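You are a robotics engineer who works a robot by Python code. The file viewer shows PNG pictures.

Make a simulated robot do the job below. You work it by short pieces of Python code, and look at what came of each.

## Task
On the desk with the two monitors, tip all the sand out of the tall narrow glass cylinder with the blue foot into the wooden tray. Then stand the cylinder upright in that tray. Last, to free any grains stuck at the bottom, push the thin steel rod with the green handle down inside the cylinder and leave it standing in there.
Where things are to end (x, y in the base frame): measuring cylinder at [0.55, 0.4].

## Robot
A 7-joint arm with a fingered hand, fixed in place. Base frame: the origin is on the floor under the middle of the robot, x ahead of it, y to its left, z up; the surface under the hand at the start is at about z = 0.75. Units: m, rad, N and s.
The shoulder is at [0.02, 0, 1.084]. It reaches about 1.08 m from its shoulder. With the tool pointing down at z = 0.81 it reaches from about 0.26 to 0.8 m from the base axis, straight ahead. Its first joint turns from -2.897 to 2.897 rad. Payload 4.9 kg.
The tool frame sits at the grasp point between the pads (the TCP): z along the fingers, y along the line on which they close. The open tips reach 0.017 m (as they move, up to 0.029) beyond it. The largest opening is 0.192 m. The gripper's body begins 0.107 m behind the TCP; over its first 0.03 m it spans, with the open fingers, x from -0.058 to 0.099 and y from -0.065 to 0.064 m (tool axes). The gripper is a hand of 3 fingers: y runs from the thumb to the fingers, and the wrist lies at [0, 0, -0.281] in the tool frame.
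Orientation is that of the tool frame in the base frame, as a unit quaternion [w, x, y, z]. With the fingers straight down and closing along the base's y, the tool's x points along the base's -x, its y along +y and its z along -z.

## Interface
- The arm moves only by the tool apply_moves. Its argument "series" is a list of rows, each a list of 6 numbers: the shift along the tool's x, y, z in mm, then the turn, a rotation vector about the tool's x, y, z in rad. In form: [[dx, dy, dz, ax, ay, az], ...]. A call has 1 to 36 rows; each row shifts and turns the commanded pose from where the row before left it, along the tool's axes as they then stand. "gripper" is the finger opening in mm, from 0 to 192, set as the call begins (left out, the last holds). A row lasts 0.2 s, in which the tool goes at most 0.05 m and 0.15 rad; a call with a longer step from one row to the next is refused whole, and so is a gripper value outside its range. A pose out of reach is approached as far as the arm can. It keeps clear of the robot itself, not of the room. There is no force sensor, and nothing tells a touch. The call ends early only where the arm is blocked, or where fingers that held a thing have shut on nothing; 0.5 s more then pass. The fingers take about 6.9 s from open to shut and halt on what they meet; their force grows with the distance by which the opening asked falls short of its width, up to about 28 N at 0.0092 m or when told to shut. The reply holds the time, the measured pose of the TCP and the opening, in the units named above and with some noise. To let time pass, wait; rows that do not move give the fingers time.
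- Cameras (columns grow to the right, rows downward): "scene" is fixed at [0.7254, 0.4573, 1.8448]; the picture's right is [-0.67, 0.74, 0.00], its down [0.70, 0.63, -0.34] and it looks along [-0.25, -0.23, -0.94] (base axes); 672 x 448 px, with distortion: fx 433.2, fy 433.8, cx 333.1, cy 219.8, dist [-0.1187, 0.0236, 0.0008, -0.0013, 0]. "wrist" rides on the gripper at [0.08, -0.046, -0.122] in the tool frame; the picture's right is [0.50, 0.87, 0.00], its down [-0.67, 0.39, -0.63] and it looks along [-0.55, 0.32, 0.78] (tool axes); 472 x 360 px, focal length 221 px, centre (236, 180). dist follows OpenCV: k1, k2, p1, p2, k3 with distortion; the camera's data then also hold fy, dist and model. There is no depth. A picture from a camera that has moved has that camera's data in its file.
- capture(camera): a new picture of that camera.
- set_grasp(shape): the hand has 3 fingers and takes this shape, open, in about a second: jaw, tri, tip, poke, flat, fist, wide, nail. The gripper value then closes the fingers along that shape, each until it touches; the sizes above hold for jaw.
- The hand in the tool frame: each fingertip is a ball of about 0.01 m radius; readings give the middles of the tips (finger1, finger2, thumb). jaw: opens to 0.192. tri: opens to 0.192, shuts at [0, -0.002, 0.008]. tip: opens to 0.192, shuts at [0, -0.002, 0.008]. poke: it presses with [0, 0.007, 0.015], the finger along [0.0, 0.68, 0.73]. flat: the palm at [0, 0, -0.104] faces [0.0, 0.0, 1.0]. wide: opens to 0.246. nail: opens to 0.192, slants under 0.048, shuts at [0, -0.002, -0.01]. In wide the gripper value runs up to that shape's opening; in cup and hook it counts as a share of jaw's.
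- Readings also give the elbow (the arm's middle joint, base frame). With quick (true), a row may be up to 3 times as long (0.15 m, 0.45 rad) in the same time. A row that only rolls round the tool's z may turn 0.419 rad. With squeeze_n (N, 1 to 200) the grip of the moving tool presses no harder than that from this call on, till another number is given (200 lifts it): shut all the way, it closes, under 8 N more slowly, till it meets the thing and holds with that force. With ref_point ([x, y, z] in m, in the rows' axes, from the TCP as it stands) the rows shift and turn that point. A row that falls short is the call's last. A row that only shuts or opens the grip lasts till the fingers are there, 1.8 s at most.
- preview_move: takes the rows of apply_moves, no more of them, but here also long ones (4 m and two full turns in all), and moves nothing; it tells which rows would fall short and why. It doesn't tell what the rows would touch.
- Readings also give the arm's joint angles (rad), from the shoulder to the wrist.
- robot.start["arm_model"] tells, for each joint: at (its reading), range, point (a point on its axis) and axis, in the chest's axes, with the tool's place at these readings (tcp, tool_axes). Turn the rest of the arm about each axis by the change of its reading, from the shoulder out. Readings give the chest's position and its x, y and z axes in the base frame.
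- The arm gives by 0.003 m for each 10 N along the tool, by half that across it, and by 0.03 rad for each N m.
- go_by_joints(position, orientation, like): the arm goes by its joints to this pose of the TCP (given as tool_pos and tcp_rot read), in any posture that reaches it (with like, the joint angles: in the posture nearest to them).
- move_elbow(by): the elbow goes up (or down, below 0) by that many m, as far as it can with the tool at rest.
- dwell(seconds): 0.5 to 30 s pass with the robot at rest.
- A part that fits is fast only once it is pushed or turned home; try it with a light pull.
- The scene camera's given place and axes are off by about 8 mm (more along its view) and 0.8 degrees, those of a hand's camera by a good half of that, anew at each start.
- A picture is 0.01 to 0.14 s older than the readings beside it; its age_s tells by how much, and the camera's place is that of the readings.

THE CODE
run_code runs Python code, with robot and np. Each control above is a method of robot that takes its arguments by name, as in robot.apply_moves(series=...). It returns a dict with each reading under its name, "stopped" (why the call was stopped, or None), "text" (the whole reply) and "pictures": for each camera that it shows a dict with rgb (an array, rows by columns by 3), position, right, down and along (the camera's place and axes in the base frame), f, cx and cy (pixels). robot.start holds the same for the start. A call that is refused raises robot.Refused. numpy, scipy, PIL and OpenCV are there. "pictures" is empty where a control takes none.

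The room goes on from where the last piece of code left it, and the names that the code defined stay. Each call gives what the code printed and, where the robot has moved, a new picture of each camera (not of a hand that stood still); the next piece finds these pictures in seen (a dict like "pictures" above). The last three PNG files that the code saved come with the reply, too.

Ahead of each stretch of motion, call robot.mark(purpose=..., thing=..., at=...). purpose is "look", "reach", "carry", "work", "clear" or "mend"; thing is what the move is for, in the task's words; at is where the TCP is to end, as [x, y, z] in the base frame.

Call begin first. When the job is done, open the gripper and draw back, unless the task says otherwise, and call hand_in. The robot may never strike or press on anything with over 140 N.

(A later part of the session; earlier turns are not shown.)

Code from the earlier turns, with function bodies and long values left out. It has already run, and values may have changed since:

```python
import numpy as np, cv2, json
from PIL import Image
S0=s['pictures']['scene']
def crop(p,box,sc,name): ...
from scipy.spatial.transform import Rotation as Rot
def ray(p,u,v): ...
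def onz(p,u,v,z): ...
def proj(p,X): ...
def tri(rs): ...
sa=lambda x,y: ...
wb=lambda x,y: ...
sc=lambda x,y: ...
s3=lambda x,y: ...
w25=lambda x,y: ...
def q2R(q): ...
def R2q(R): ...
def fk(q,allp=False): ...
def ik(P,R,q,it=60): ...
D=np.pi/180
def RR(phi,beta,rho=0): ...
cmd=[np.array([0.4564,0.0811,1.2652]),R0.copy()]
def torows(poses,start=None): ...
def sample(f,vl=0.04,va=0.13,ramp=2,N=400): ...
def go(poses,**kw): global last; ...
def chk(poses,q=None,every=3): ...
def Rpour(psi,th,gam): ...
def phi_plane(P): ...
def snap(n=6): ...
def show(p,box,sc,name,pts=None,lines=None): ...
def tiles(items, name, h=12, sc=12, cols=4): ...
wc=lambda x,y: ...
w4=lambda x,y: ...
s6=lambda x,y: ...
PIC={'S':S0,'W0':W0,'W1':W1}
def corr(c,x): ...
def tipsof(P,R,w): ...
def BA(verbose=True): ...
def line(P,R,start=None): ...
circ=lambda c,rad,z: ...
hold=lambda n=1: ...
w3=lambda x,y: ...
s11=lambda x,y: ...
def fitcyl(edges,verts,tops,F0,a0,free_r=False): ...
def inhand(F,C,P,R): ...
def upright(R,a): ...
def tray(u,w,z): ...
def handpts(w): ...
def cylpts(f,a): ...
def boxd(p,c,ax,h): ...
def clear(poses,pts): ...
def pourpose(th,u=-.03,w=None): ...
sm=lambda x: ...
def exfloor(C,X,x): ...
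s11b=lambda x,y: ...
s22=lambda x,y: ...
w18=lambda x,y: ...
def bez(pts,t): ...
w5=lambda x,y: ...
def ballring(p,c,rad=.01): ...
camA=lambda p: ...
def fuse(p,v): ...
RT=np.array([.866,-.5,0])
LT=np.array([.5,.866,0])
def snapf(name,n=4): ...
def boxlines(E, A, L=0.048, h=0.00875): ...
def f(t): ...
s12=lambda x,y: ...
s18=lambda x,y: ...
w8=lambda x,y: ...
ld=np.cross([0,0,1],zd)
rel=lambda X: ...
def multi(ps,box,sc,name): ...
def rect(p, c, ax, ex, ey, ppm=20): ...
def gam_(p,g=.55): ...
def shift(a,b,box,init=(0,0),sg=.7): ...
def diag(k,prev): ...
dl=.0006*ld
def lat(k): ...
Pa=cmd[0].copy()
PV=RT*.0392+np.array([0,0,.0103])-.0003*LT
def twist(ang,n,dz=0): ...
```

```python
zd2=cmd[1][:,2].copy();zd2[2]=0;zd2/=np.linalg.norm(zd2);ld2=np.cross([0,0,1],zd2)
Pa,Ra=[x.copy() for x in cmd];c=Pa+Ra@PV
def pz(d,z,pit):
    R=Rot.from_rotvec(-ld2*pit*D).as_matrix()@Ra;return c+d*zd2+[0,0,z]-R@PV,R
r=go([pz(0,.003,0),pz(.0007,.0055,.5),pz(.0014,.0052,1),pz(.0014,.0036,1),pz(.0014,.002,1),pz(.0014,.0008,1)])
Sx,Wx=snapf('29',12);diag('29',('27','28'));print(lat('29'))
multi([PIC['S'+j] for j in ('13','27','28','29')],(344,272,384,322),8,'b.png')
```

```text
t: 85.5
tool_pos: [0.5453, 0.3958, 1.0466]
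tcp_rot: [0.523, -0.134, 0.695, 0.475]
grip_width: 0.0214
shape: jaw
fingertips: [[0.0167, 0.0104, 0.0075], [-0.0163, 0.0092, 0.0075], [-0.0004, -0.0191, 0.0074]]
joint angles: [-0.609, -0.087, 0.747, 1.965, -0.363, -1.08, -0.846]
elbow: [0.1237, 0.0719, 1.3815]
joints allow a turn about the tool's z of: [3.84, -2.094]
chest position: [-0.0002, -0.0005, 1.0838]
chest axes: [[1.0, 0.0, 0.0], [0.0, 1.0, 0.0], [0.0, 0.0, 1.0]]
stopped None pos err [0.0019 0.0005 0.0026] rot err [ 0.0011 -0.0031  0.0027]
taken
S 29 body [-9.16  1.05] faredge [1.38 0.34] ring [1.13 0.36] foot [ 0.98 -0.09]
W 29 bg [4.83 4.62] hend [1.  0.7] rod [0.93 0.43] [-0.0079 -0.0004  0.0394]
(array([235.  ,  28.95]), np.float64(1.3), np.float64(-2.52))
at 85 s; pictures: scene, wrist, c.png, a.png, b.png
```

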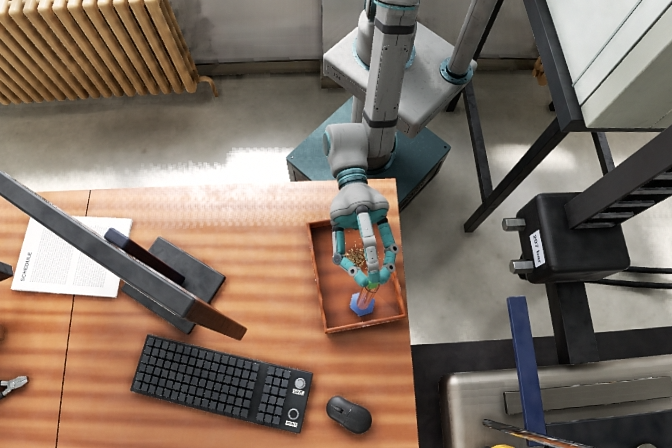

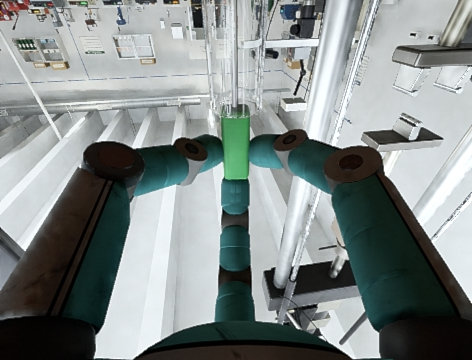

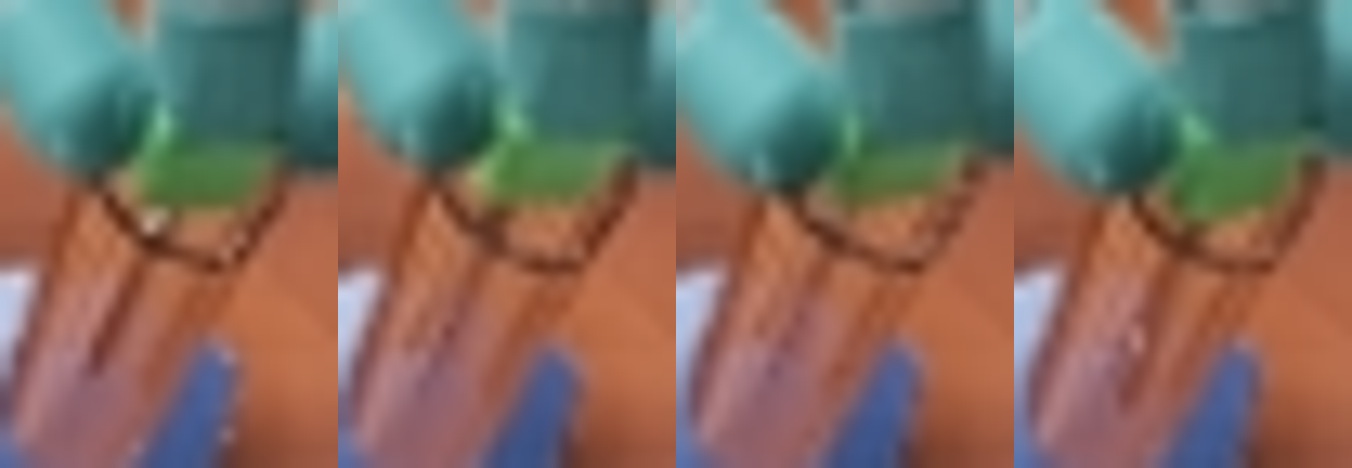

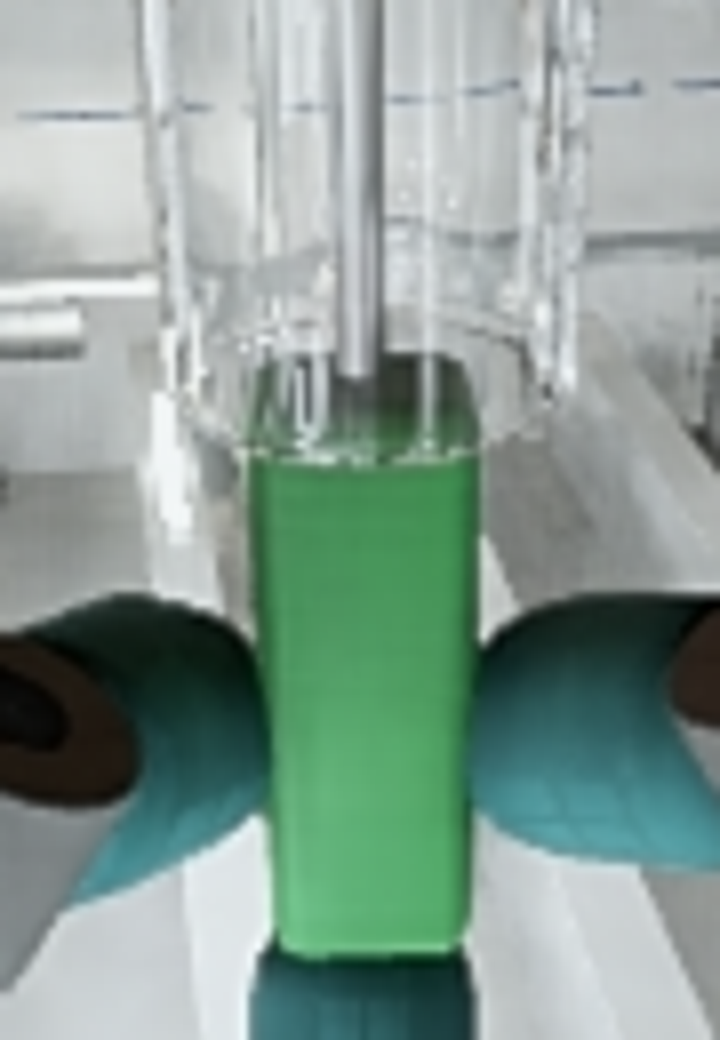

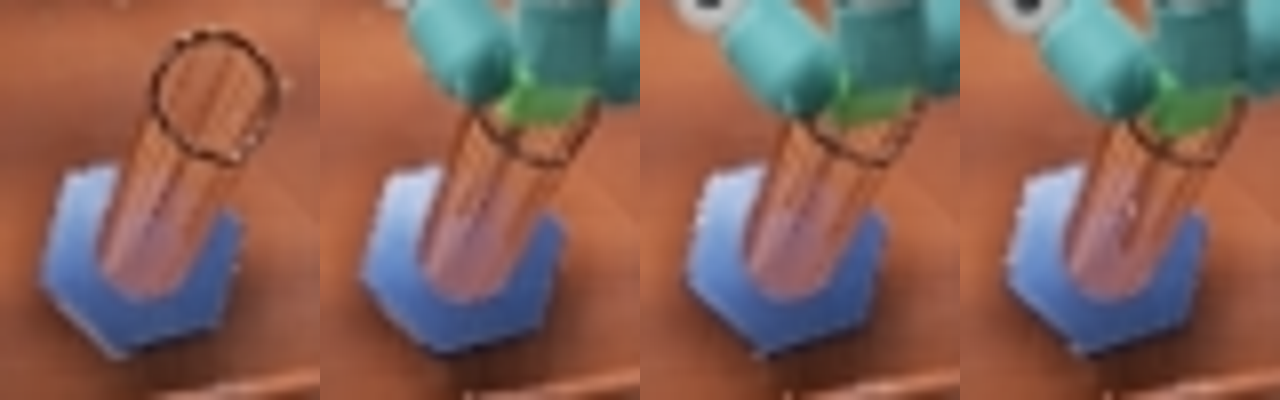

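```python
tw=twist(-16,12,-.0005);n=len(tw)
r=go([(p-.0015*zd2*min(1,(i+1)/6),R) for i,(p,R) in enumerate(tw)])
Sx,Wx=snapf('30',12);diag('30',('22','29'));print(lat('30'))
multi([PIC['S'+j] for j in ('13','28','29','30')],(344,272,384,322),8,'b.png')
```

```text
t: 88.1
tool_pos: [0.5415, 0.396, 1.0463]
tcp_rot: [0.584, -0.035, 0.708, 0.396]
grip_width: 0.022
shape: jaw
fingertips: [[0.0167, 0.0091, 0.0068], [-0.0163, 0.0092, 0.0075], [-0.0004, -0.0191, 0.0074]]
joint angles: [-0.831, -0.105, 0.724, 1.95, 0.218, -1.004, -1.143]
elbow: [0.1024, 0.0883, 1.3882]
joints allow a turn about the tool's z of: [4.189, -1.745]
chest position: [-0.0002, -0.0005, 1.0838]
chest axes: [[1.0, 0.0, 0.0], [0.0, 1.0, 0.0], [0.0, 0.0, 1.0]]
stopped None pos err [0.0012 0.0001 0.0028] rot err [-0.0018 -0.0013 -0.0006]
taken
S 30 body [ 6.82 -0.51] faredge [ 0.99 -0.36] ring [0.57 0.04] foot [ 0.6  -0.29]
W 30 bg [13.21 -8.28] hend [0.54 0.99] rod [ 1.34 -2.  ] [-0.0108  0.0022  0.0393]
(array([234.99,  29.13]), np.float64(-2.46), np.float64(-0.77))
at 88 s; pictures: scene, wrist, c.png, a.png, b.png
```

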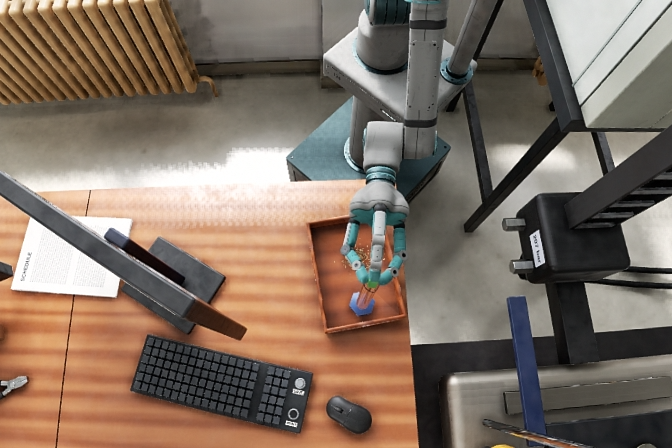

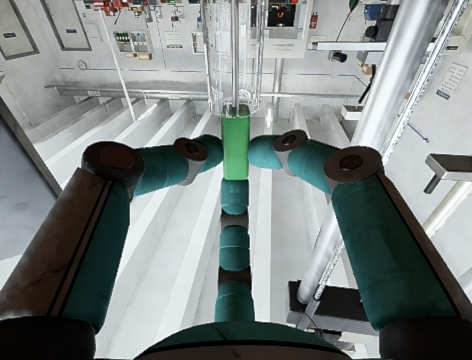

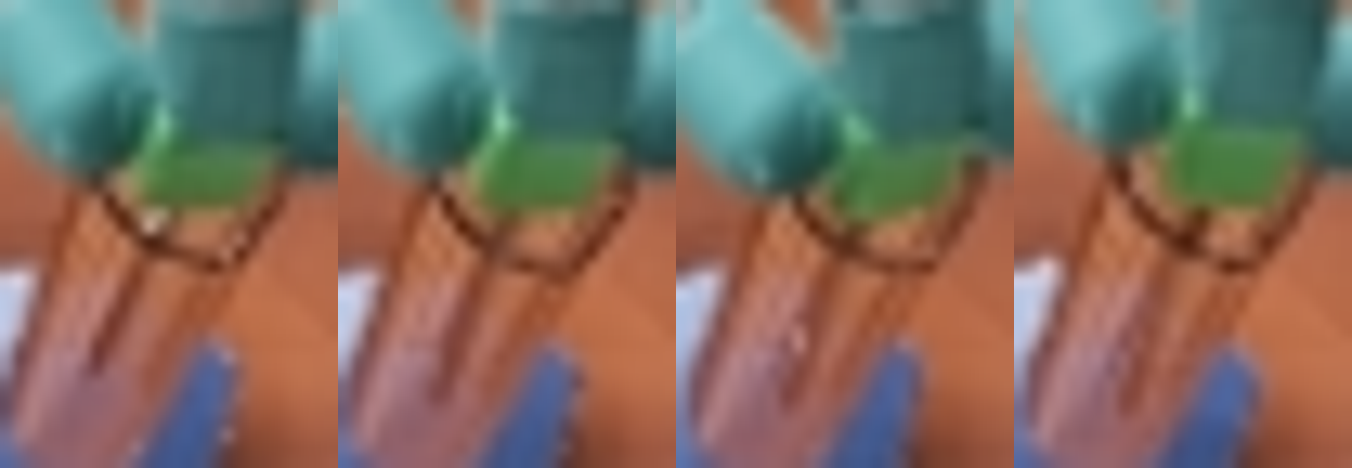

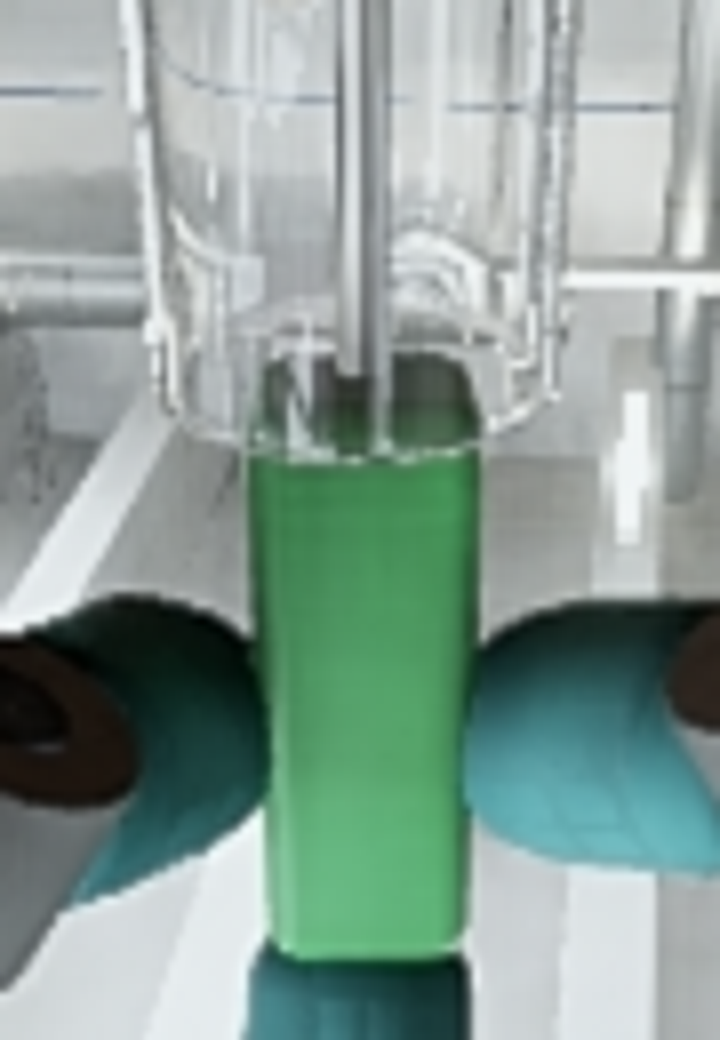

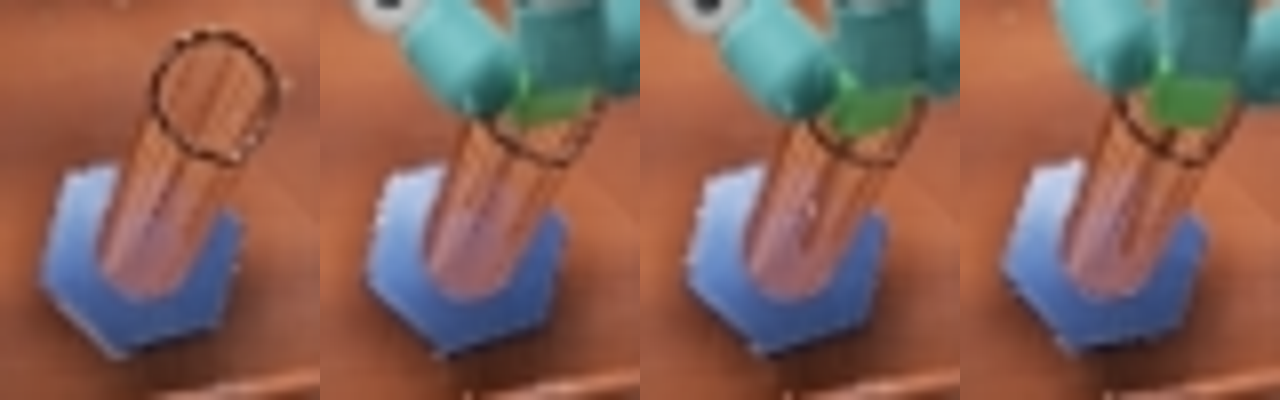

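```python
zd3=cmd[1][:,2].copy();zd3[2]=0;zd3/=np.linalg.norm(zd3);ld3=np.cross([0,0,1],zd3)
Pa=cmd[0].copy();print(Pa);dl=-.0018*zd3-.0005*ld3
robot.mark(purpose="mend",thing="steel rod, centre its handle in the cylinder's mouth",at=(Pa+dl).tolist())
up=1.0470-Pa[2]
r=go([(Pa+k*dl+[0,0,d*up],cmd[1].copy()) for k,d in [(0,.5),(0,.9),(.3,1),(.65,1),(1,1)]])
Sx,Wx=snapf('31',12);diag('31',('29','30'));print(lat('31'))
a,b=PIC['S30'],PIC['S31'];print('vs30 faredge',shift(a,b,(367,284,377,289)),'ring',shift(a,b,(364,289,379,295)),'foot',shift(a,b,(347,308,375,319)))
```

```text
[0.5403 0.3959 1.0435]
t: 89.1
tool_pos: [0.5402, 0.3945, 1.048]
tcp_rot: [0.582, -0.036, 0.71, 0.395]
grip_width: 0.0222
shape: jaw
fingertips: [[0.0176, 0.0086, 0.0064], [-0.0163, 0.0092, 0.0075], [0.0004, -0.0198, 0.0072]]
joint angles: [-0.829, -0.115, 0.721, 1.958, 0.22, -0.993, -1.145]
elbow: [0.0969, 0.085, 1.3904]
joints allow a turn about the tool's z of: [4.189, -1.745]
chest position: [-0.0002, -0.0004, 1.0838]
chest axes: [[1.0, 0.0, -0.0001], [0.0, 1.0, -0.0001], [0.0001, 0.0001, 1.0]]
stopped None pos err [0.001  0.0001 0.001 ] rot err [-0.0061  0.003   0.0011]
taken
S 31 body [ 6.32 -1.5 ] faredge [ 0.04 -1.32] ring [-0.08 -0.44] foot [ 0.62 -0.35]
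W 31 bg [-2.71  1.2 ] hend [0.57 0.16] rod [-1.82 -2.  ] [-0.0125  0.0016  0.0408]
(array([234.04,  29.33]), np.float64(-2.41), np.float64(-1.17))
vs30 faredge [-0.84 -1.  ] ring [-0.86 -0.47] foot [ 0.01 -0.08]
at 89 s; pictures: scene, wrist, c.png, a.png
```

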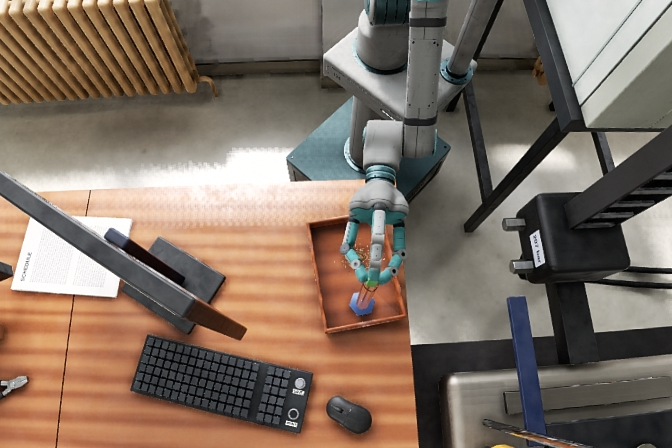

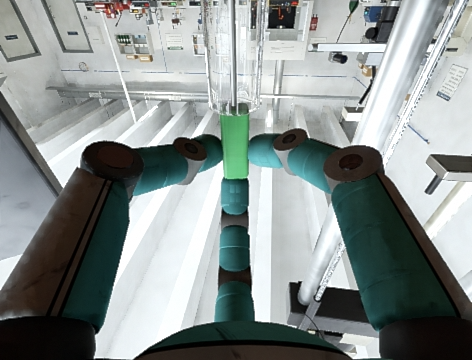

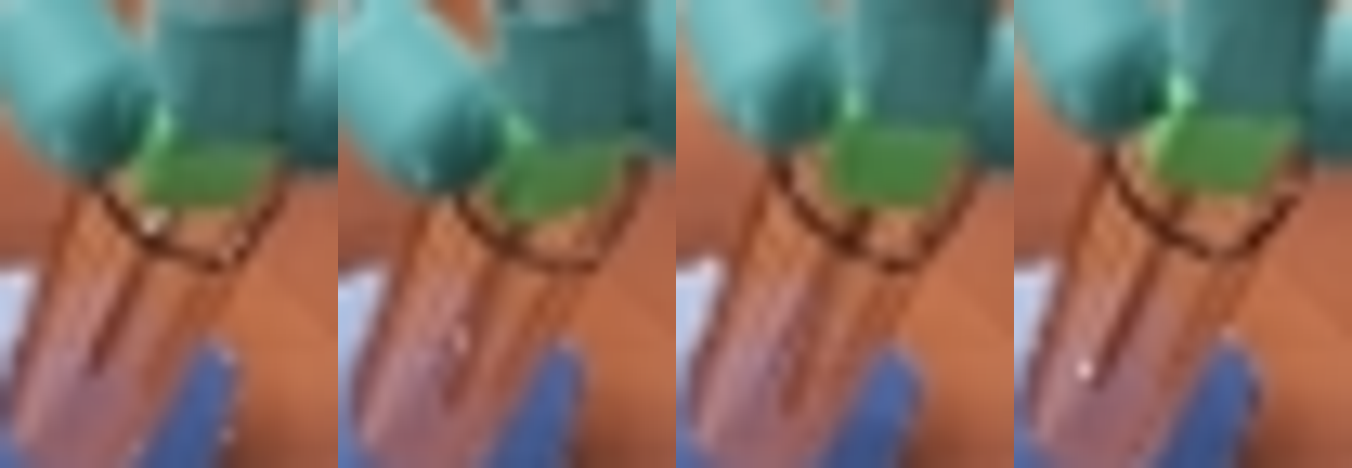

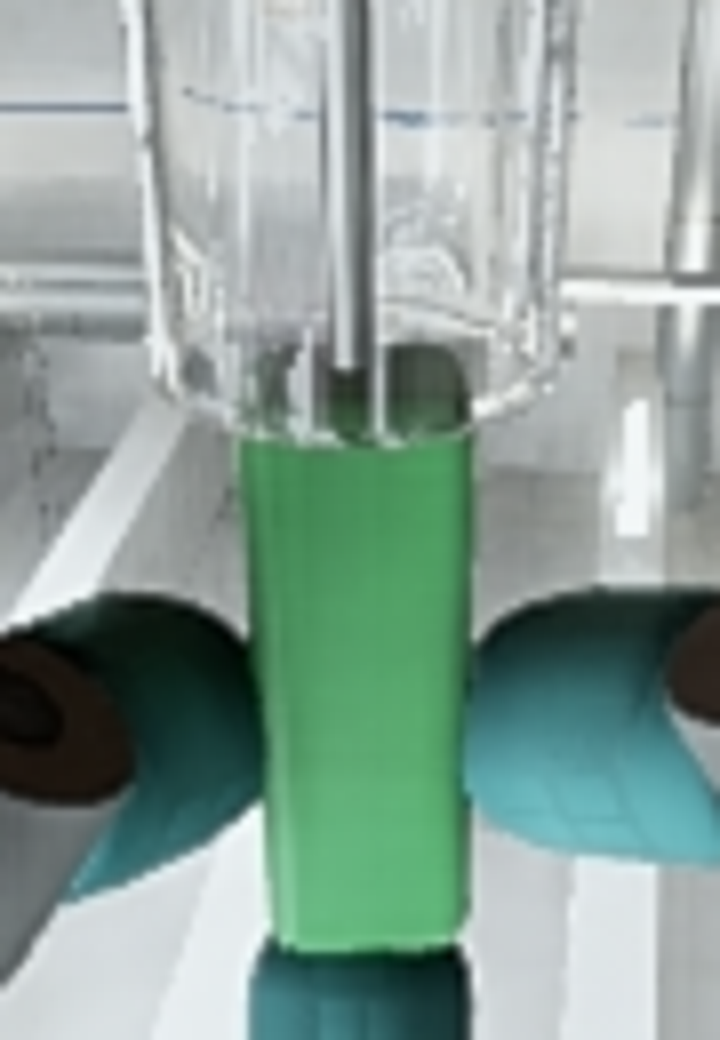

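```python
robot.mark(purpose="work",thing="push the steel rod down inside the cylinder",at=(cmd[0]-[0,0,.012]).tolist())
Pa=cmd[0].copy()
r=go([(Pa-[0,0,d],cmd[1].copy()) for d in (.001,.0022,.0036,.005)])
Sx,Wx=snapf('32',12);diag('32',('30','31'));print(lat('32'))
a,b=PIC['S30'],PIC['S32'];print('vs30 faredge',shift(a,b,(367,284,377,289)),'ring',shift(a,b,(364,289,379,295)),'foot',shift(a,b,(347,308,375,319)))
```

```text
t: 90.2
tool_pos: [0.5406, 0.395, 1.0461]
tcp_rot: [0.584, -0.035, 0.708, 0.396]
grip_width: 0.021
shape: jaw
fingertips: [[0.0161, 0.0099, 0.0072], [-0.0157, 0.0098, 0.0062], [-0.0004, -0.019, 0.0062]]
joint angles: [-0.831, -0.108, 0.726, 1.953, 0.218, -1.007, -1.143]
elbow: [0.1022, 0.0866, 1.3874]
joints allow a turn about the tool's z of: [4.189, -1.745]
chest position: [-0.0002, -0.0005, 1.0838]
chest axes: [[1.0, 0.0, 0.0], [0.0, 1.0, 0.0], [0.0, 0.0, 1.0]]
stopped None pos err [0.0014 0.0006 0.0041] rot err [-0.0018 -0.0013 -0.0006]
taken
S 32 body [ 6.51 -1.27] faredge [ 0.23 -0.99] ring [0.22 0.22] foot [ 0.49 -0.38]
W 32 bg [-3.56  2.87] hend [0.89 0.99] rod [-1.83 -2.  ] [-0.0123  0.0022  0.0387]
(array([234.85,  28.96]), np.float64(-2.1), np.float64(-0.73))
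vs30 faredge [-0.79 -0.71] ring [-0.63 -0.04] foot [-0.11 -0.09]
at 90 s; pictures: scene, wrist, c.png, a.png
```

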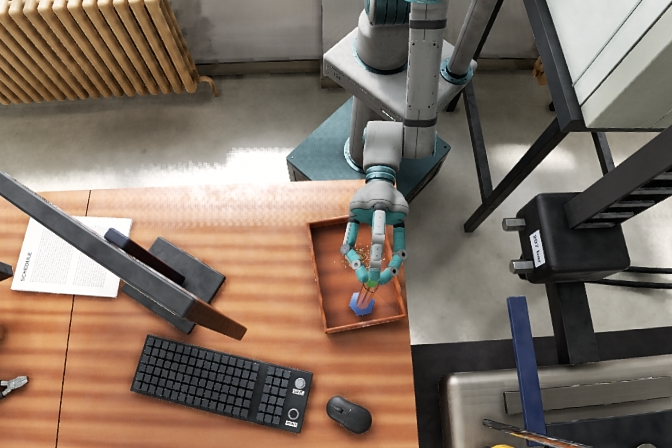

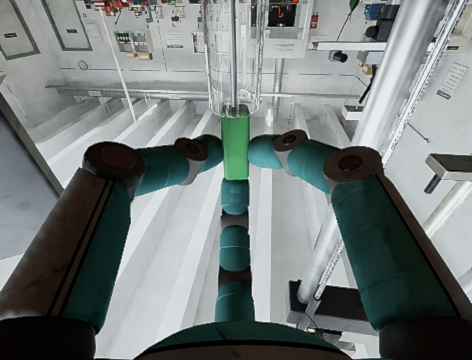

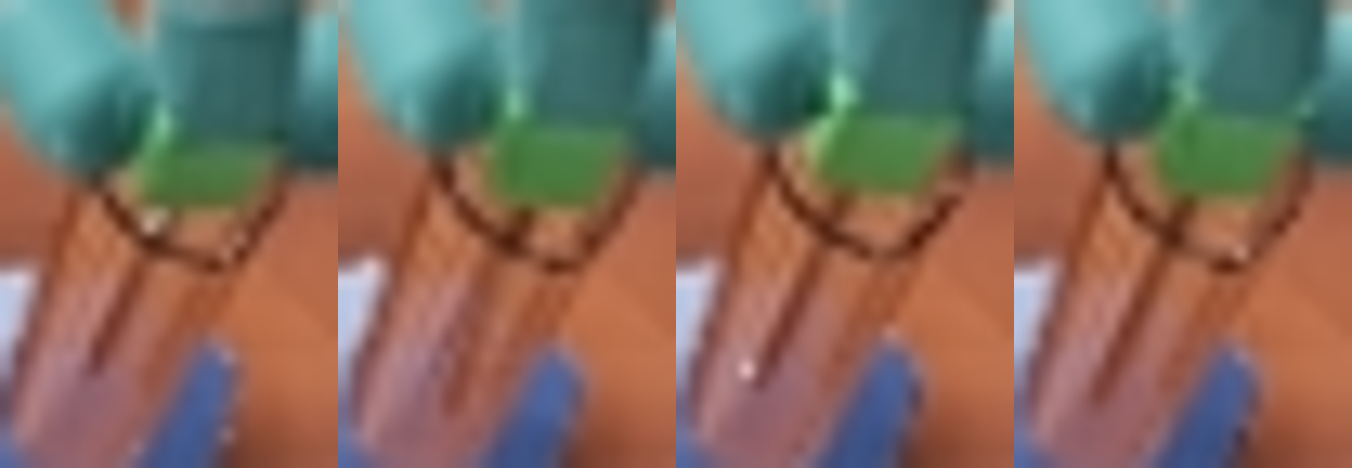

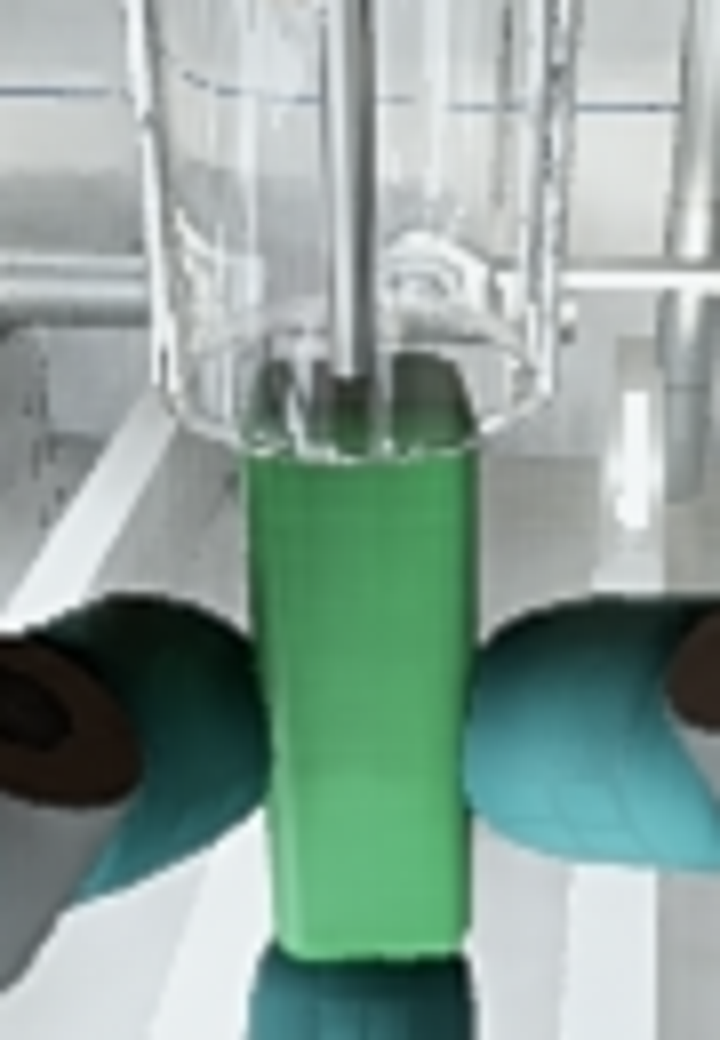

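```python
Pa,Ra=[x.copy() for x in cmd];Pend=Pa-.115*zd3+[0,0,.07]
robot.mark(purpose="clear",thing="steel rod standing in the cylinder",at=Pend.tolist())
r=go([(Pa+[0,0,.002],Ra),(Pa+[0,0,.004],Ra)])
r=go(hold(1),gripper=60)
Sx,Wx=snapf('33',6)
show(Wx,(150,0,320,240),4.5,'a.png')
show(Sx,(335,250,405,330),12,'b.png')
```

```text
t: 91.1
tool_pos: [0.5396, 0.3943, 1.0467]
tcp_rot: [0.582, -0.036, 0.709, 0.396]
grip_width: 0.0212
shape: jaw
fingertips: [[0.0162, 0.0089, 0.0071], [-0.0165, 0.0094, 0.0069], [-0.0004, -0.019, 0.0062]]
joint angles: [-0.831, -0.113, 0.723, 1.957, 0.22, -0.997, -1.145]
elbow: [0.0971, 0.0849, 1.3905]
joints allow a turn about the tool's z of: [4.189, -1.745]
chest position: [-0.0002, -0.0004, 1.0838]
chest axes: [[1.0, 0.0, 0.0], [0.0, 1.0, -0.0001], [0.0, 0.0001, 1.0]]
stopped None pos err [ 0.0004 -0.0001  0.0007] rot err [-0.0039  0.0019  0.0023]
t: 92.3
tool_pos: [0.5396, 0.3943, 1.0468]
tcp_rot: [0.582, -0.036, 0.709, 0.396]
grip_width: 0.0582
shape: jaw
fingertips: [[0.0341, 0.0207, 0.0078], [-0.0341, 0.0201, 0.0081], [-0.0005, -0.04, 0.0081]]
joint angles: [-0.831, -0.113, 0.721, 1.957, 0.22, -0.997, -1.145]
elbow: [0.0971, 0.0849, 1.3905]
joints allow a turn about the tool's z of: [4.189, -1.745]
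chest position: [-0.0002, -0.0004, 1.0838]
chest axes: [[1.0, 0.0, 0.0], [0.0, 1.0, -0.0001], [0.0, 0.0001, 1.0]]
stopped None pos err [ 0.0004 -0.0001  0.0008] rot err [-0.0039  0.0019  0.0023]
taken
at 92 s; pictures: scene, wrist, a.png, b.png
```

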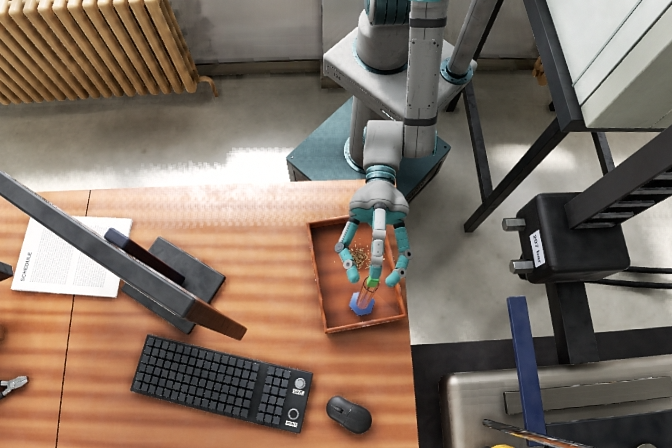

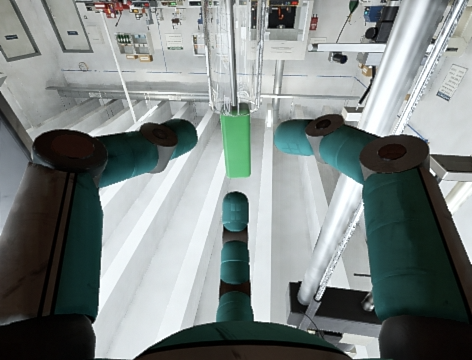

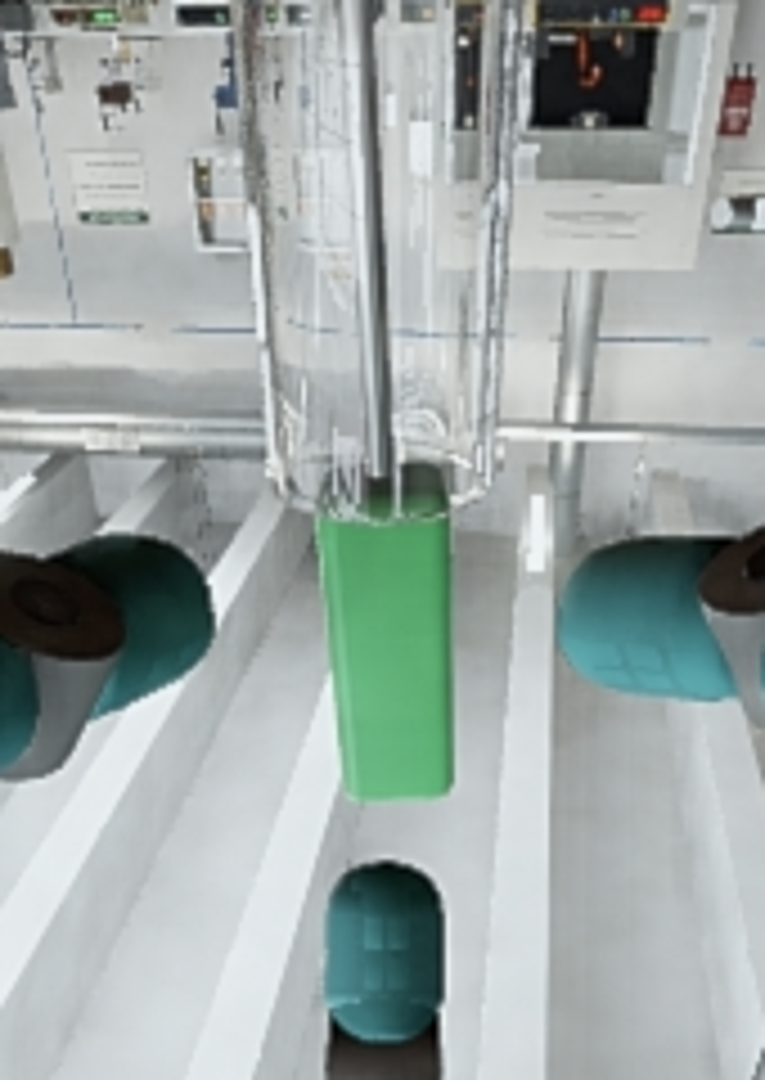

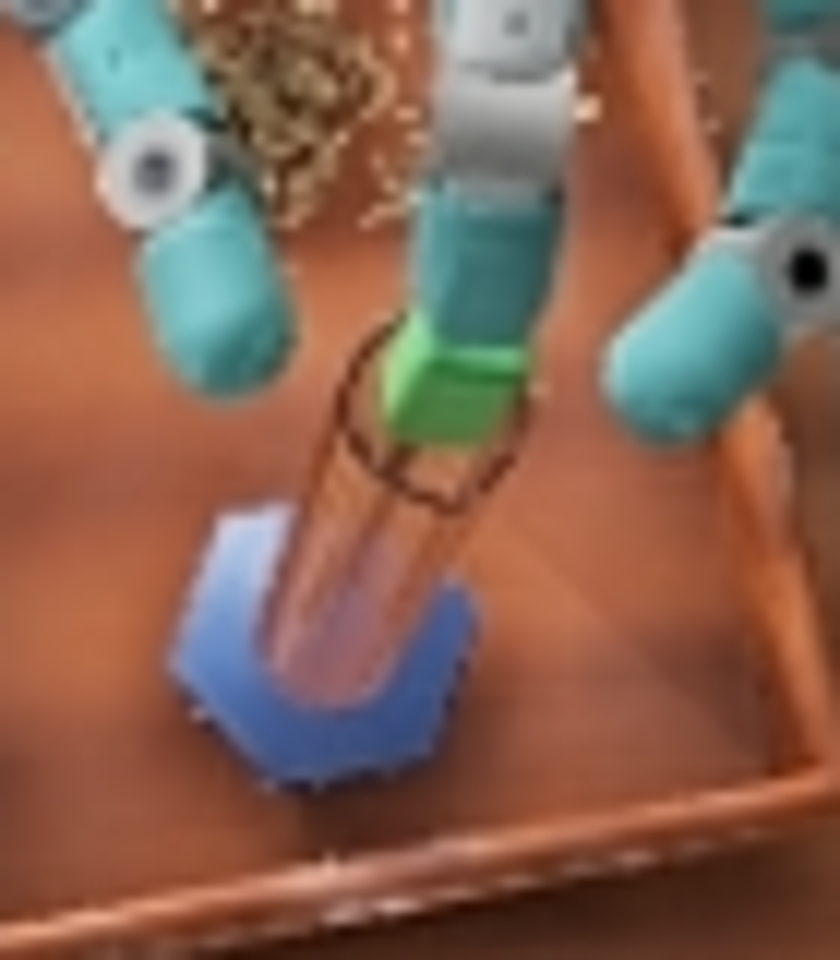

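```python
Pa,Ra=[x.copy() for x in cmd]
path=sample(lambda t:(bez([Pa,Pa-.06*zd3+[0,0,.005],Pend],t),Ra),.022,.1,2)
pv=robot.preview_move(series=torows(path))['text'];print(pv);assert pv.startswith('every')
r=go(path,gripper=100)
Sx,Wx=snapf('34',8)
show(Wx,(130,0,340,240),4,'a.png')
show(Sx,(270,170,430,400),5,'b.png',[[.55,.4,.761]])
d=np.abs(Sx['rgb'].astype(int)-S0['rgb'].astype(int));Image.fromarray(np.clip(d*3,0,255).astype(np.uint8)).resize((1344,896)).save('c.png')
```

```text
every row is in reach
fingertips at the last pose, as now bent (base frame): [[0.434, 0.357, 1.094], [0.456, 0.329, 1.152], [0.476, 0.302, 1.092]]
t: 94.6
tool_pos: [0.4486, 0.3249, 1.1135]
tcp_rot: [0.582, -0.035, 0.71, 0.395]
grip_width: 0.0986
shape: jaw
fingertips: [[0.0516, 0.0302, 0.0074], [-0.0523, 0.0299, 0.0074], [-0.0003, -0.0605, 0.0073]]
joint angles: [-0.904, -0.536, 0.576, 2.37, 0.344, -0.86, -1.251]
elbow: [-0.0051, -0.0376, 1.4176]
joints allow a turn about the tool's z of: [4.363, -1.745]
chest position: [-0.0002, -0.0004, 1.0838]
chest axes: [[1.0, 0.0, 0.0], [0.0, 1.0, 0.0], [0.0, 0.0, 1.0]]
stopped None pos err [ 0.0012 -0.0003  0.0015] rot err [-0.0049  0.0037 -0.0003]
taken
at 95 s; pictures: scene, wrist, a.png, b.png, c.png
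```

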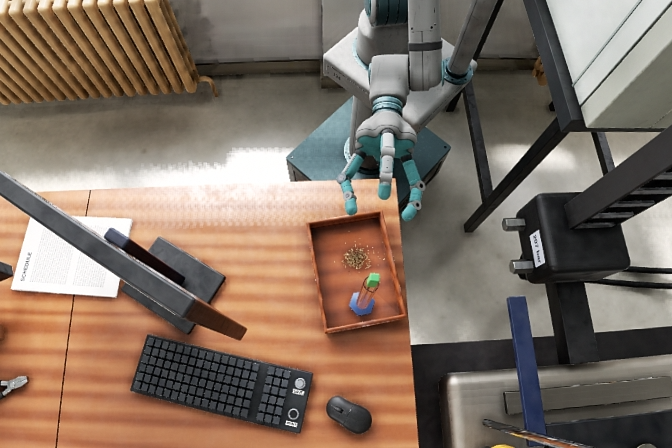

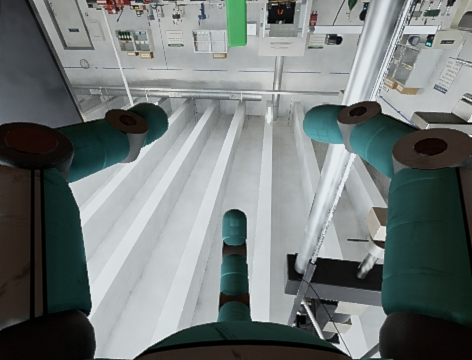

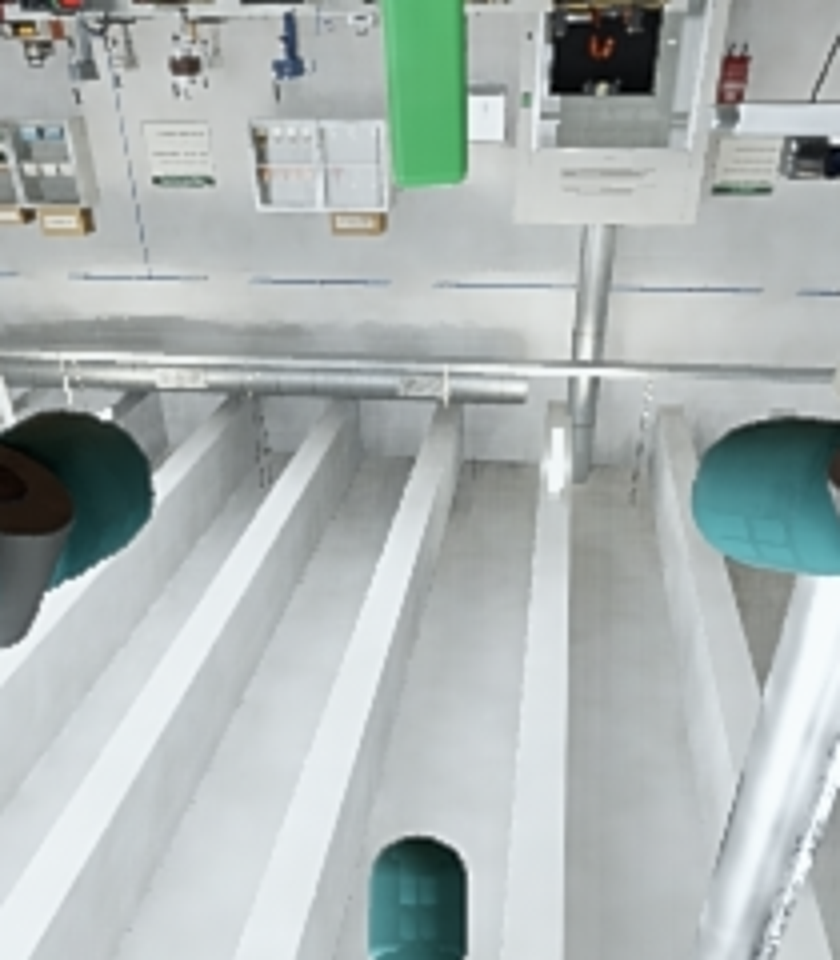

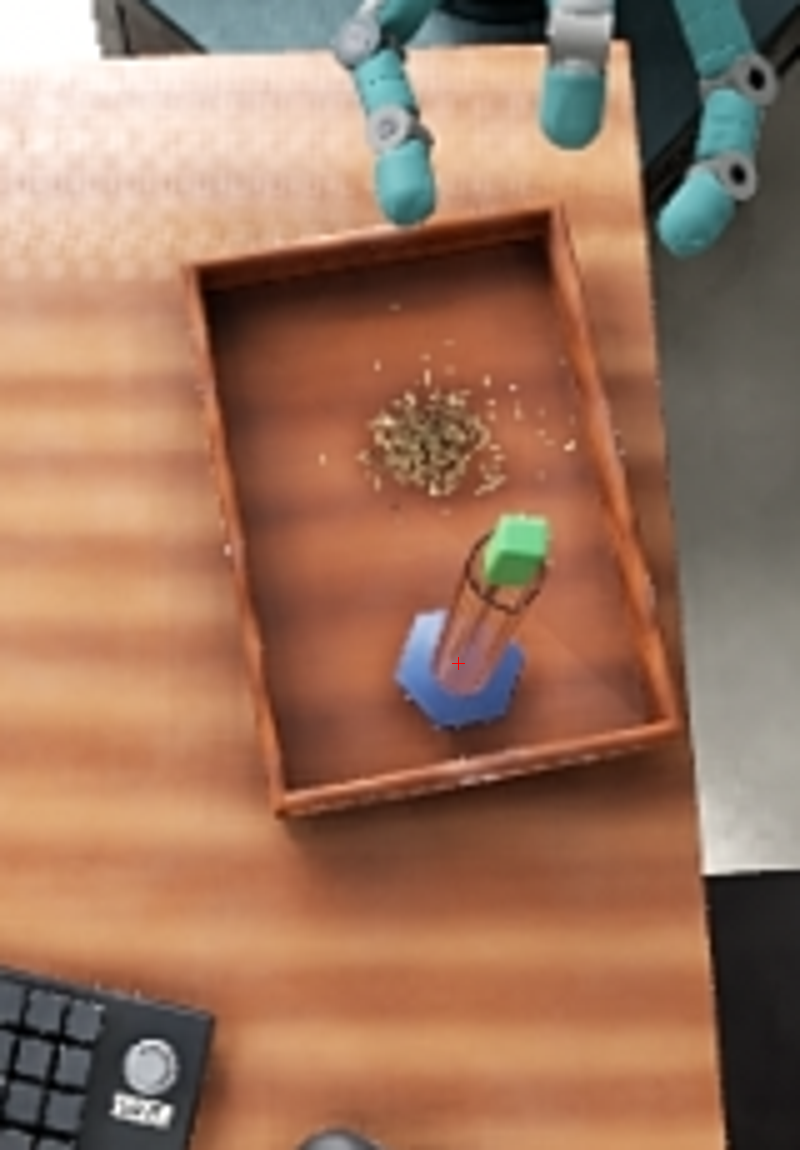

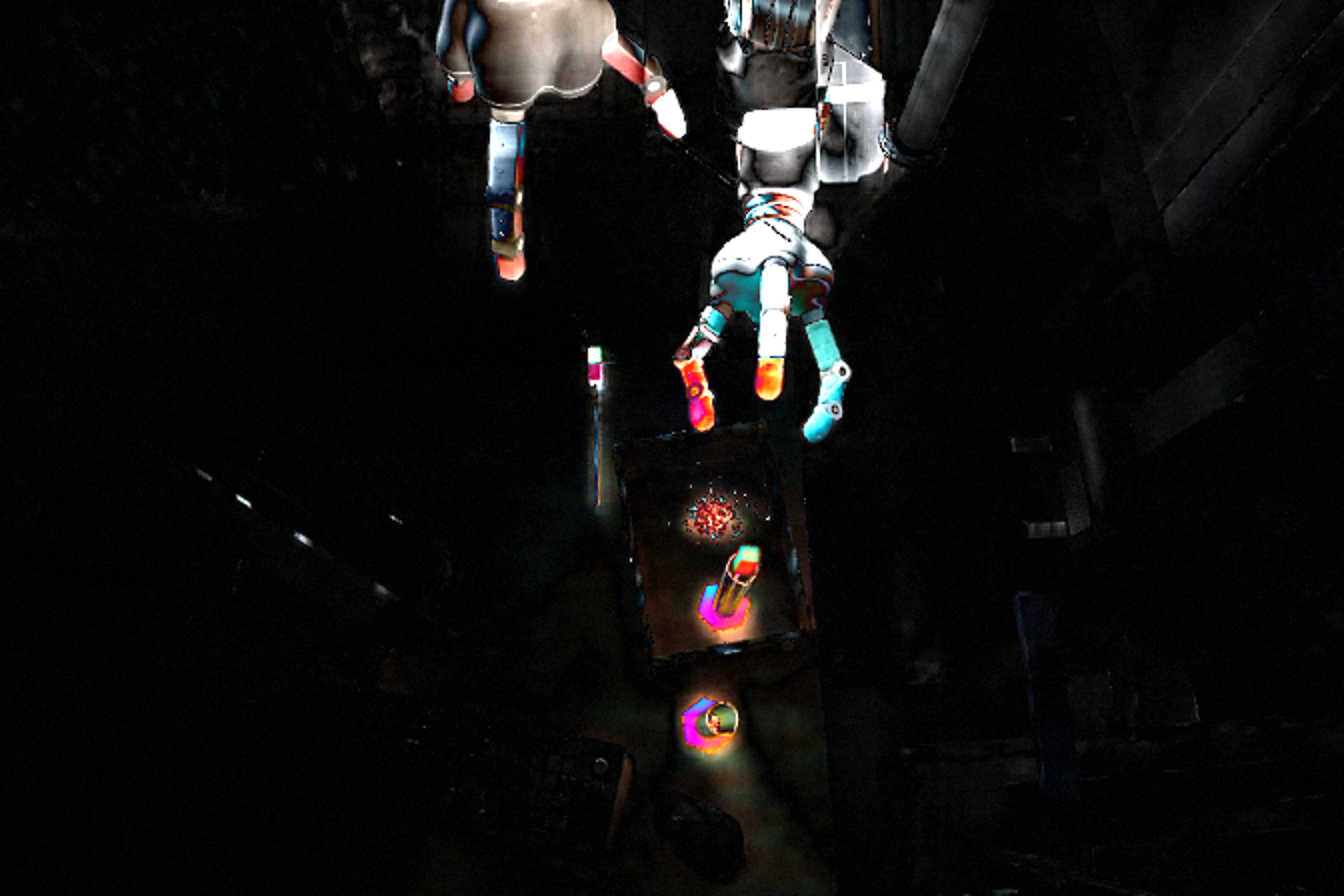

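Request:
hand_in()

```text
Handed in.
```

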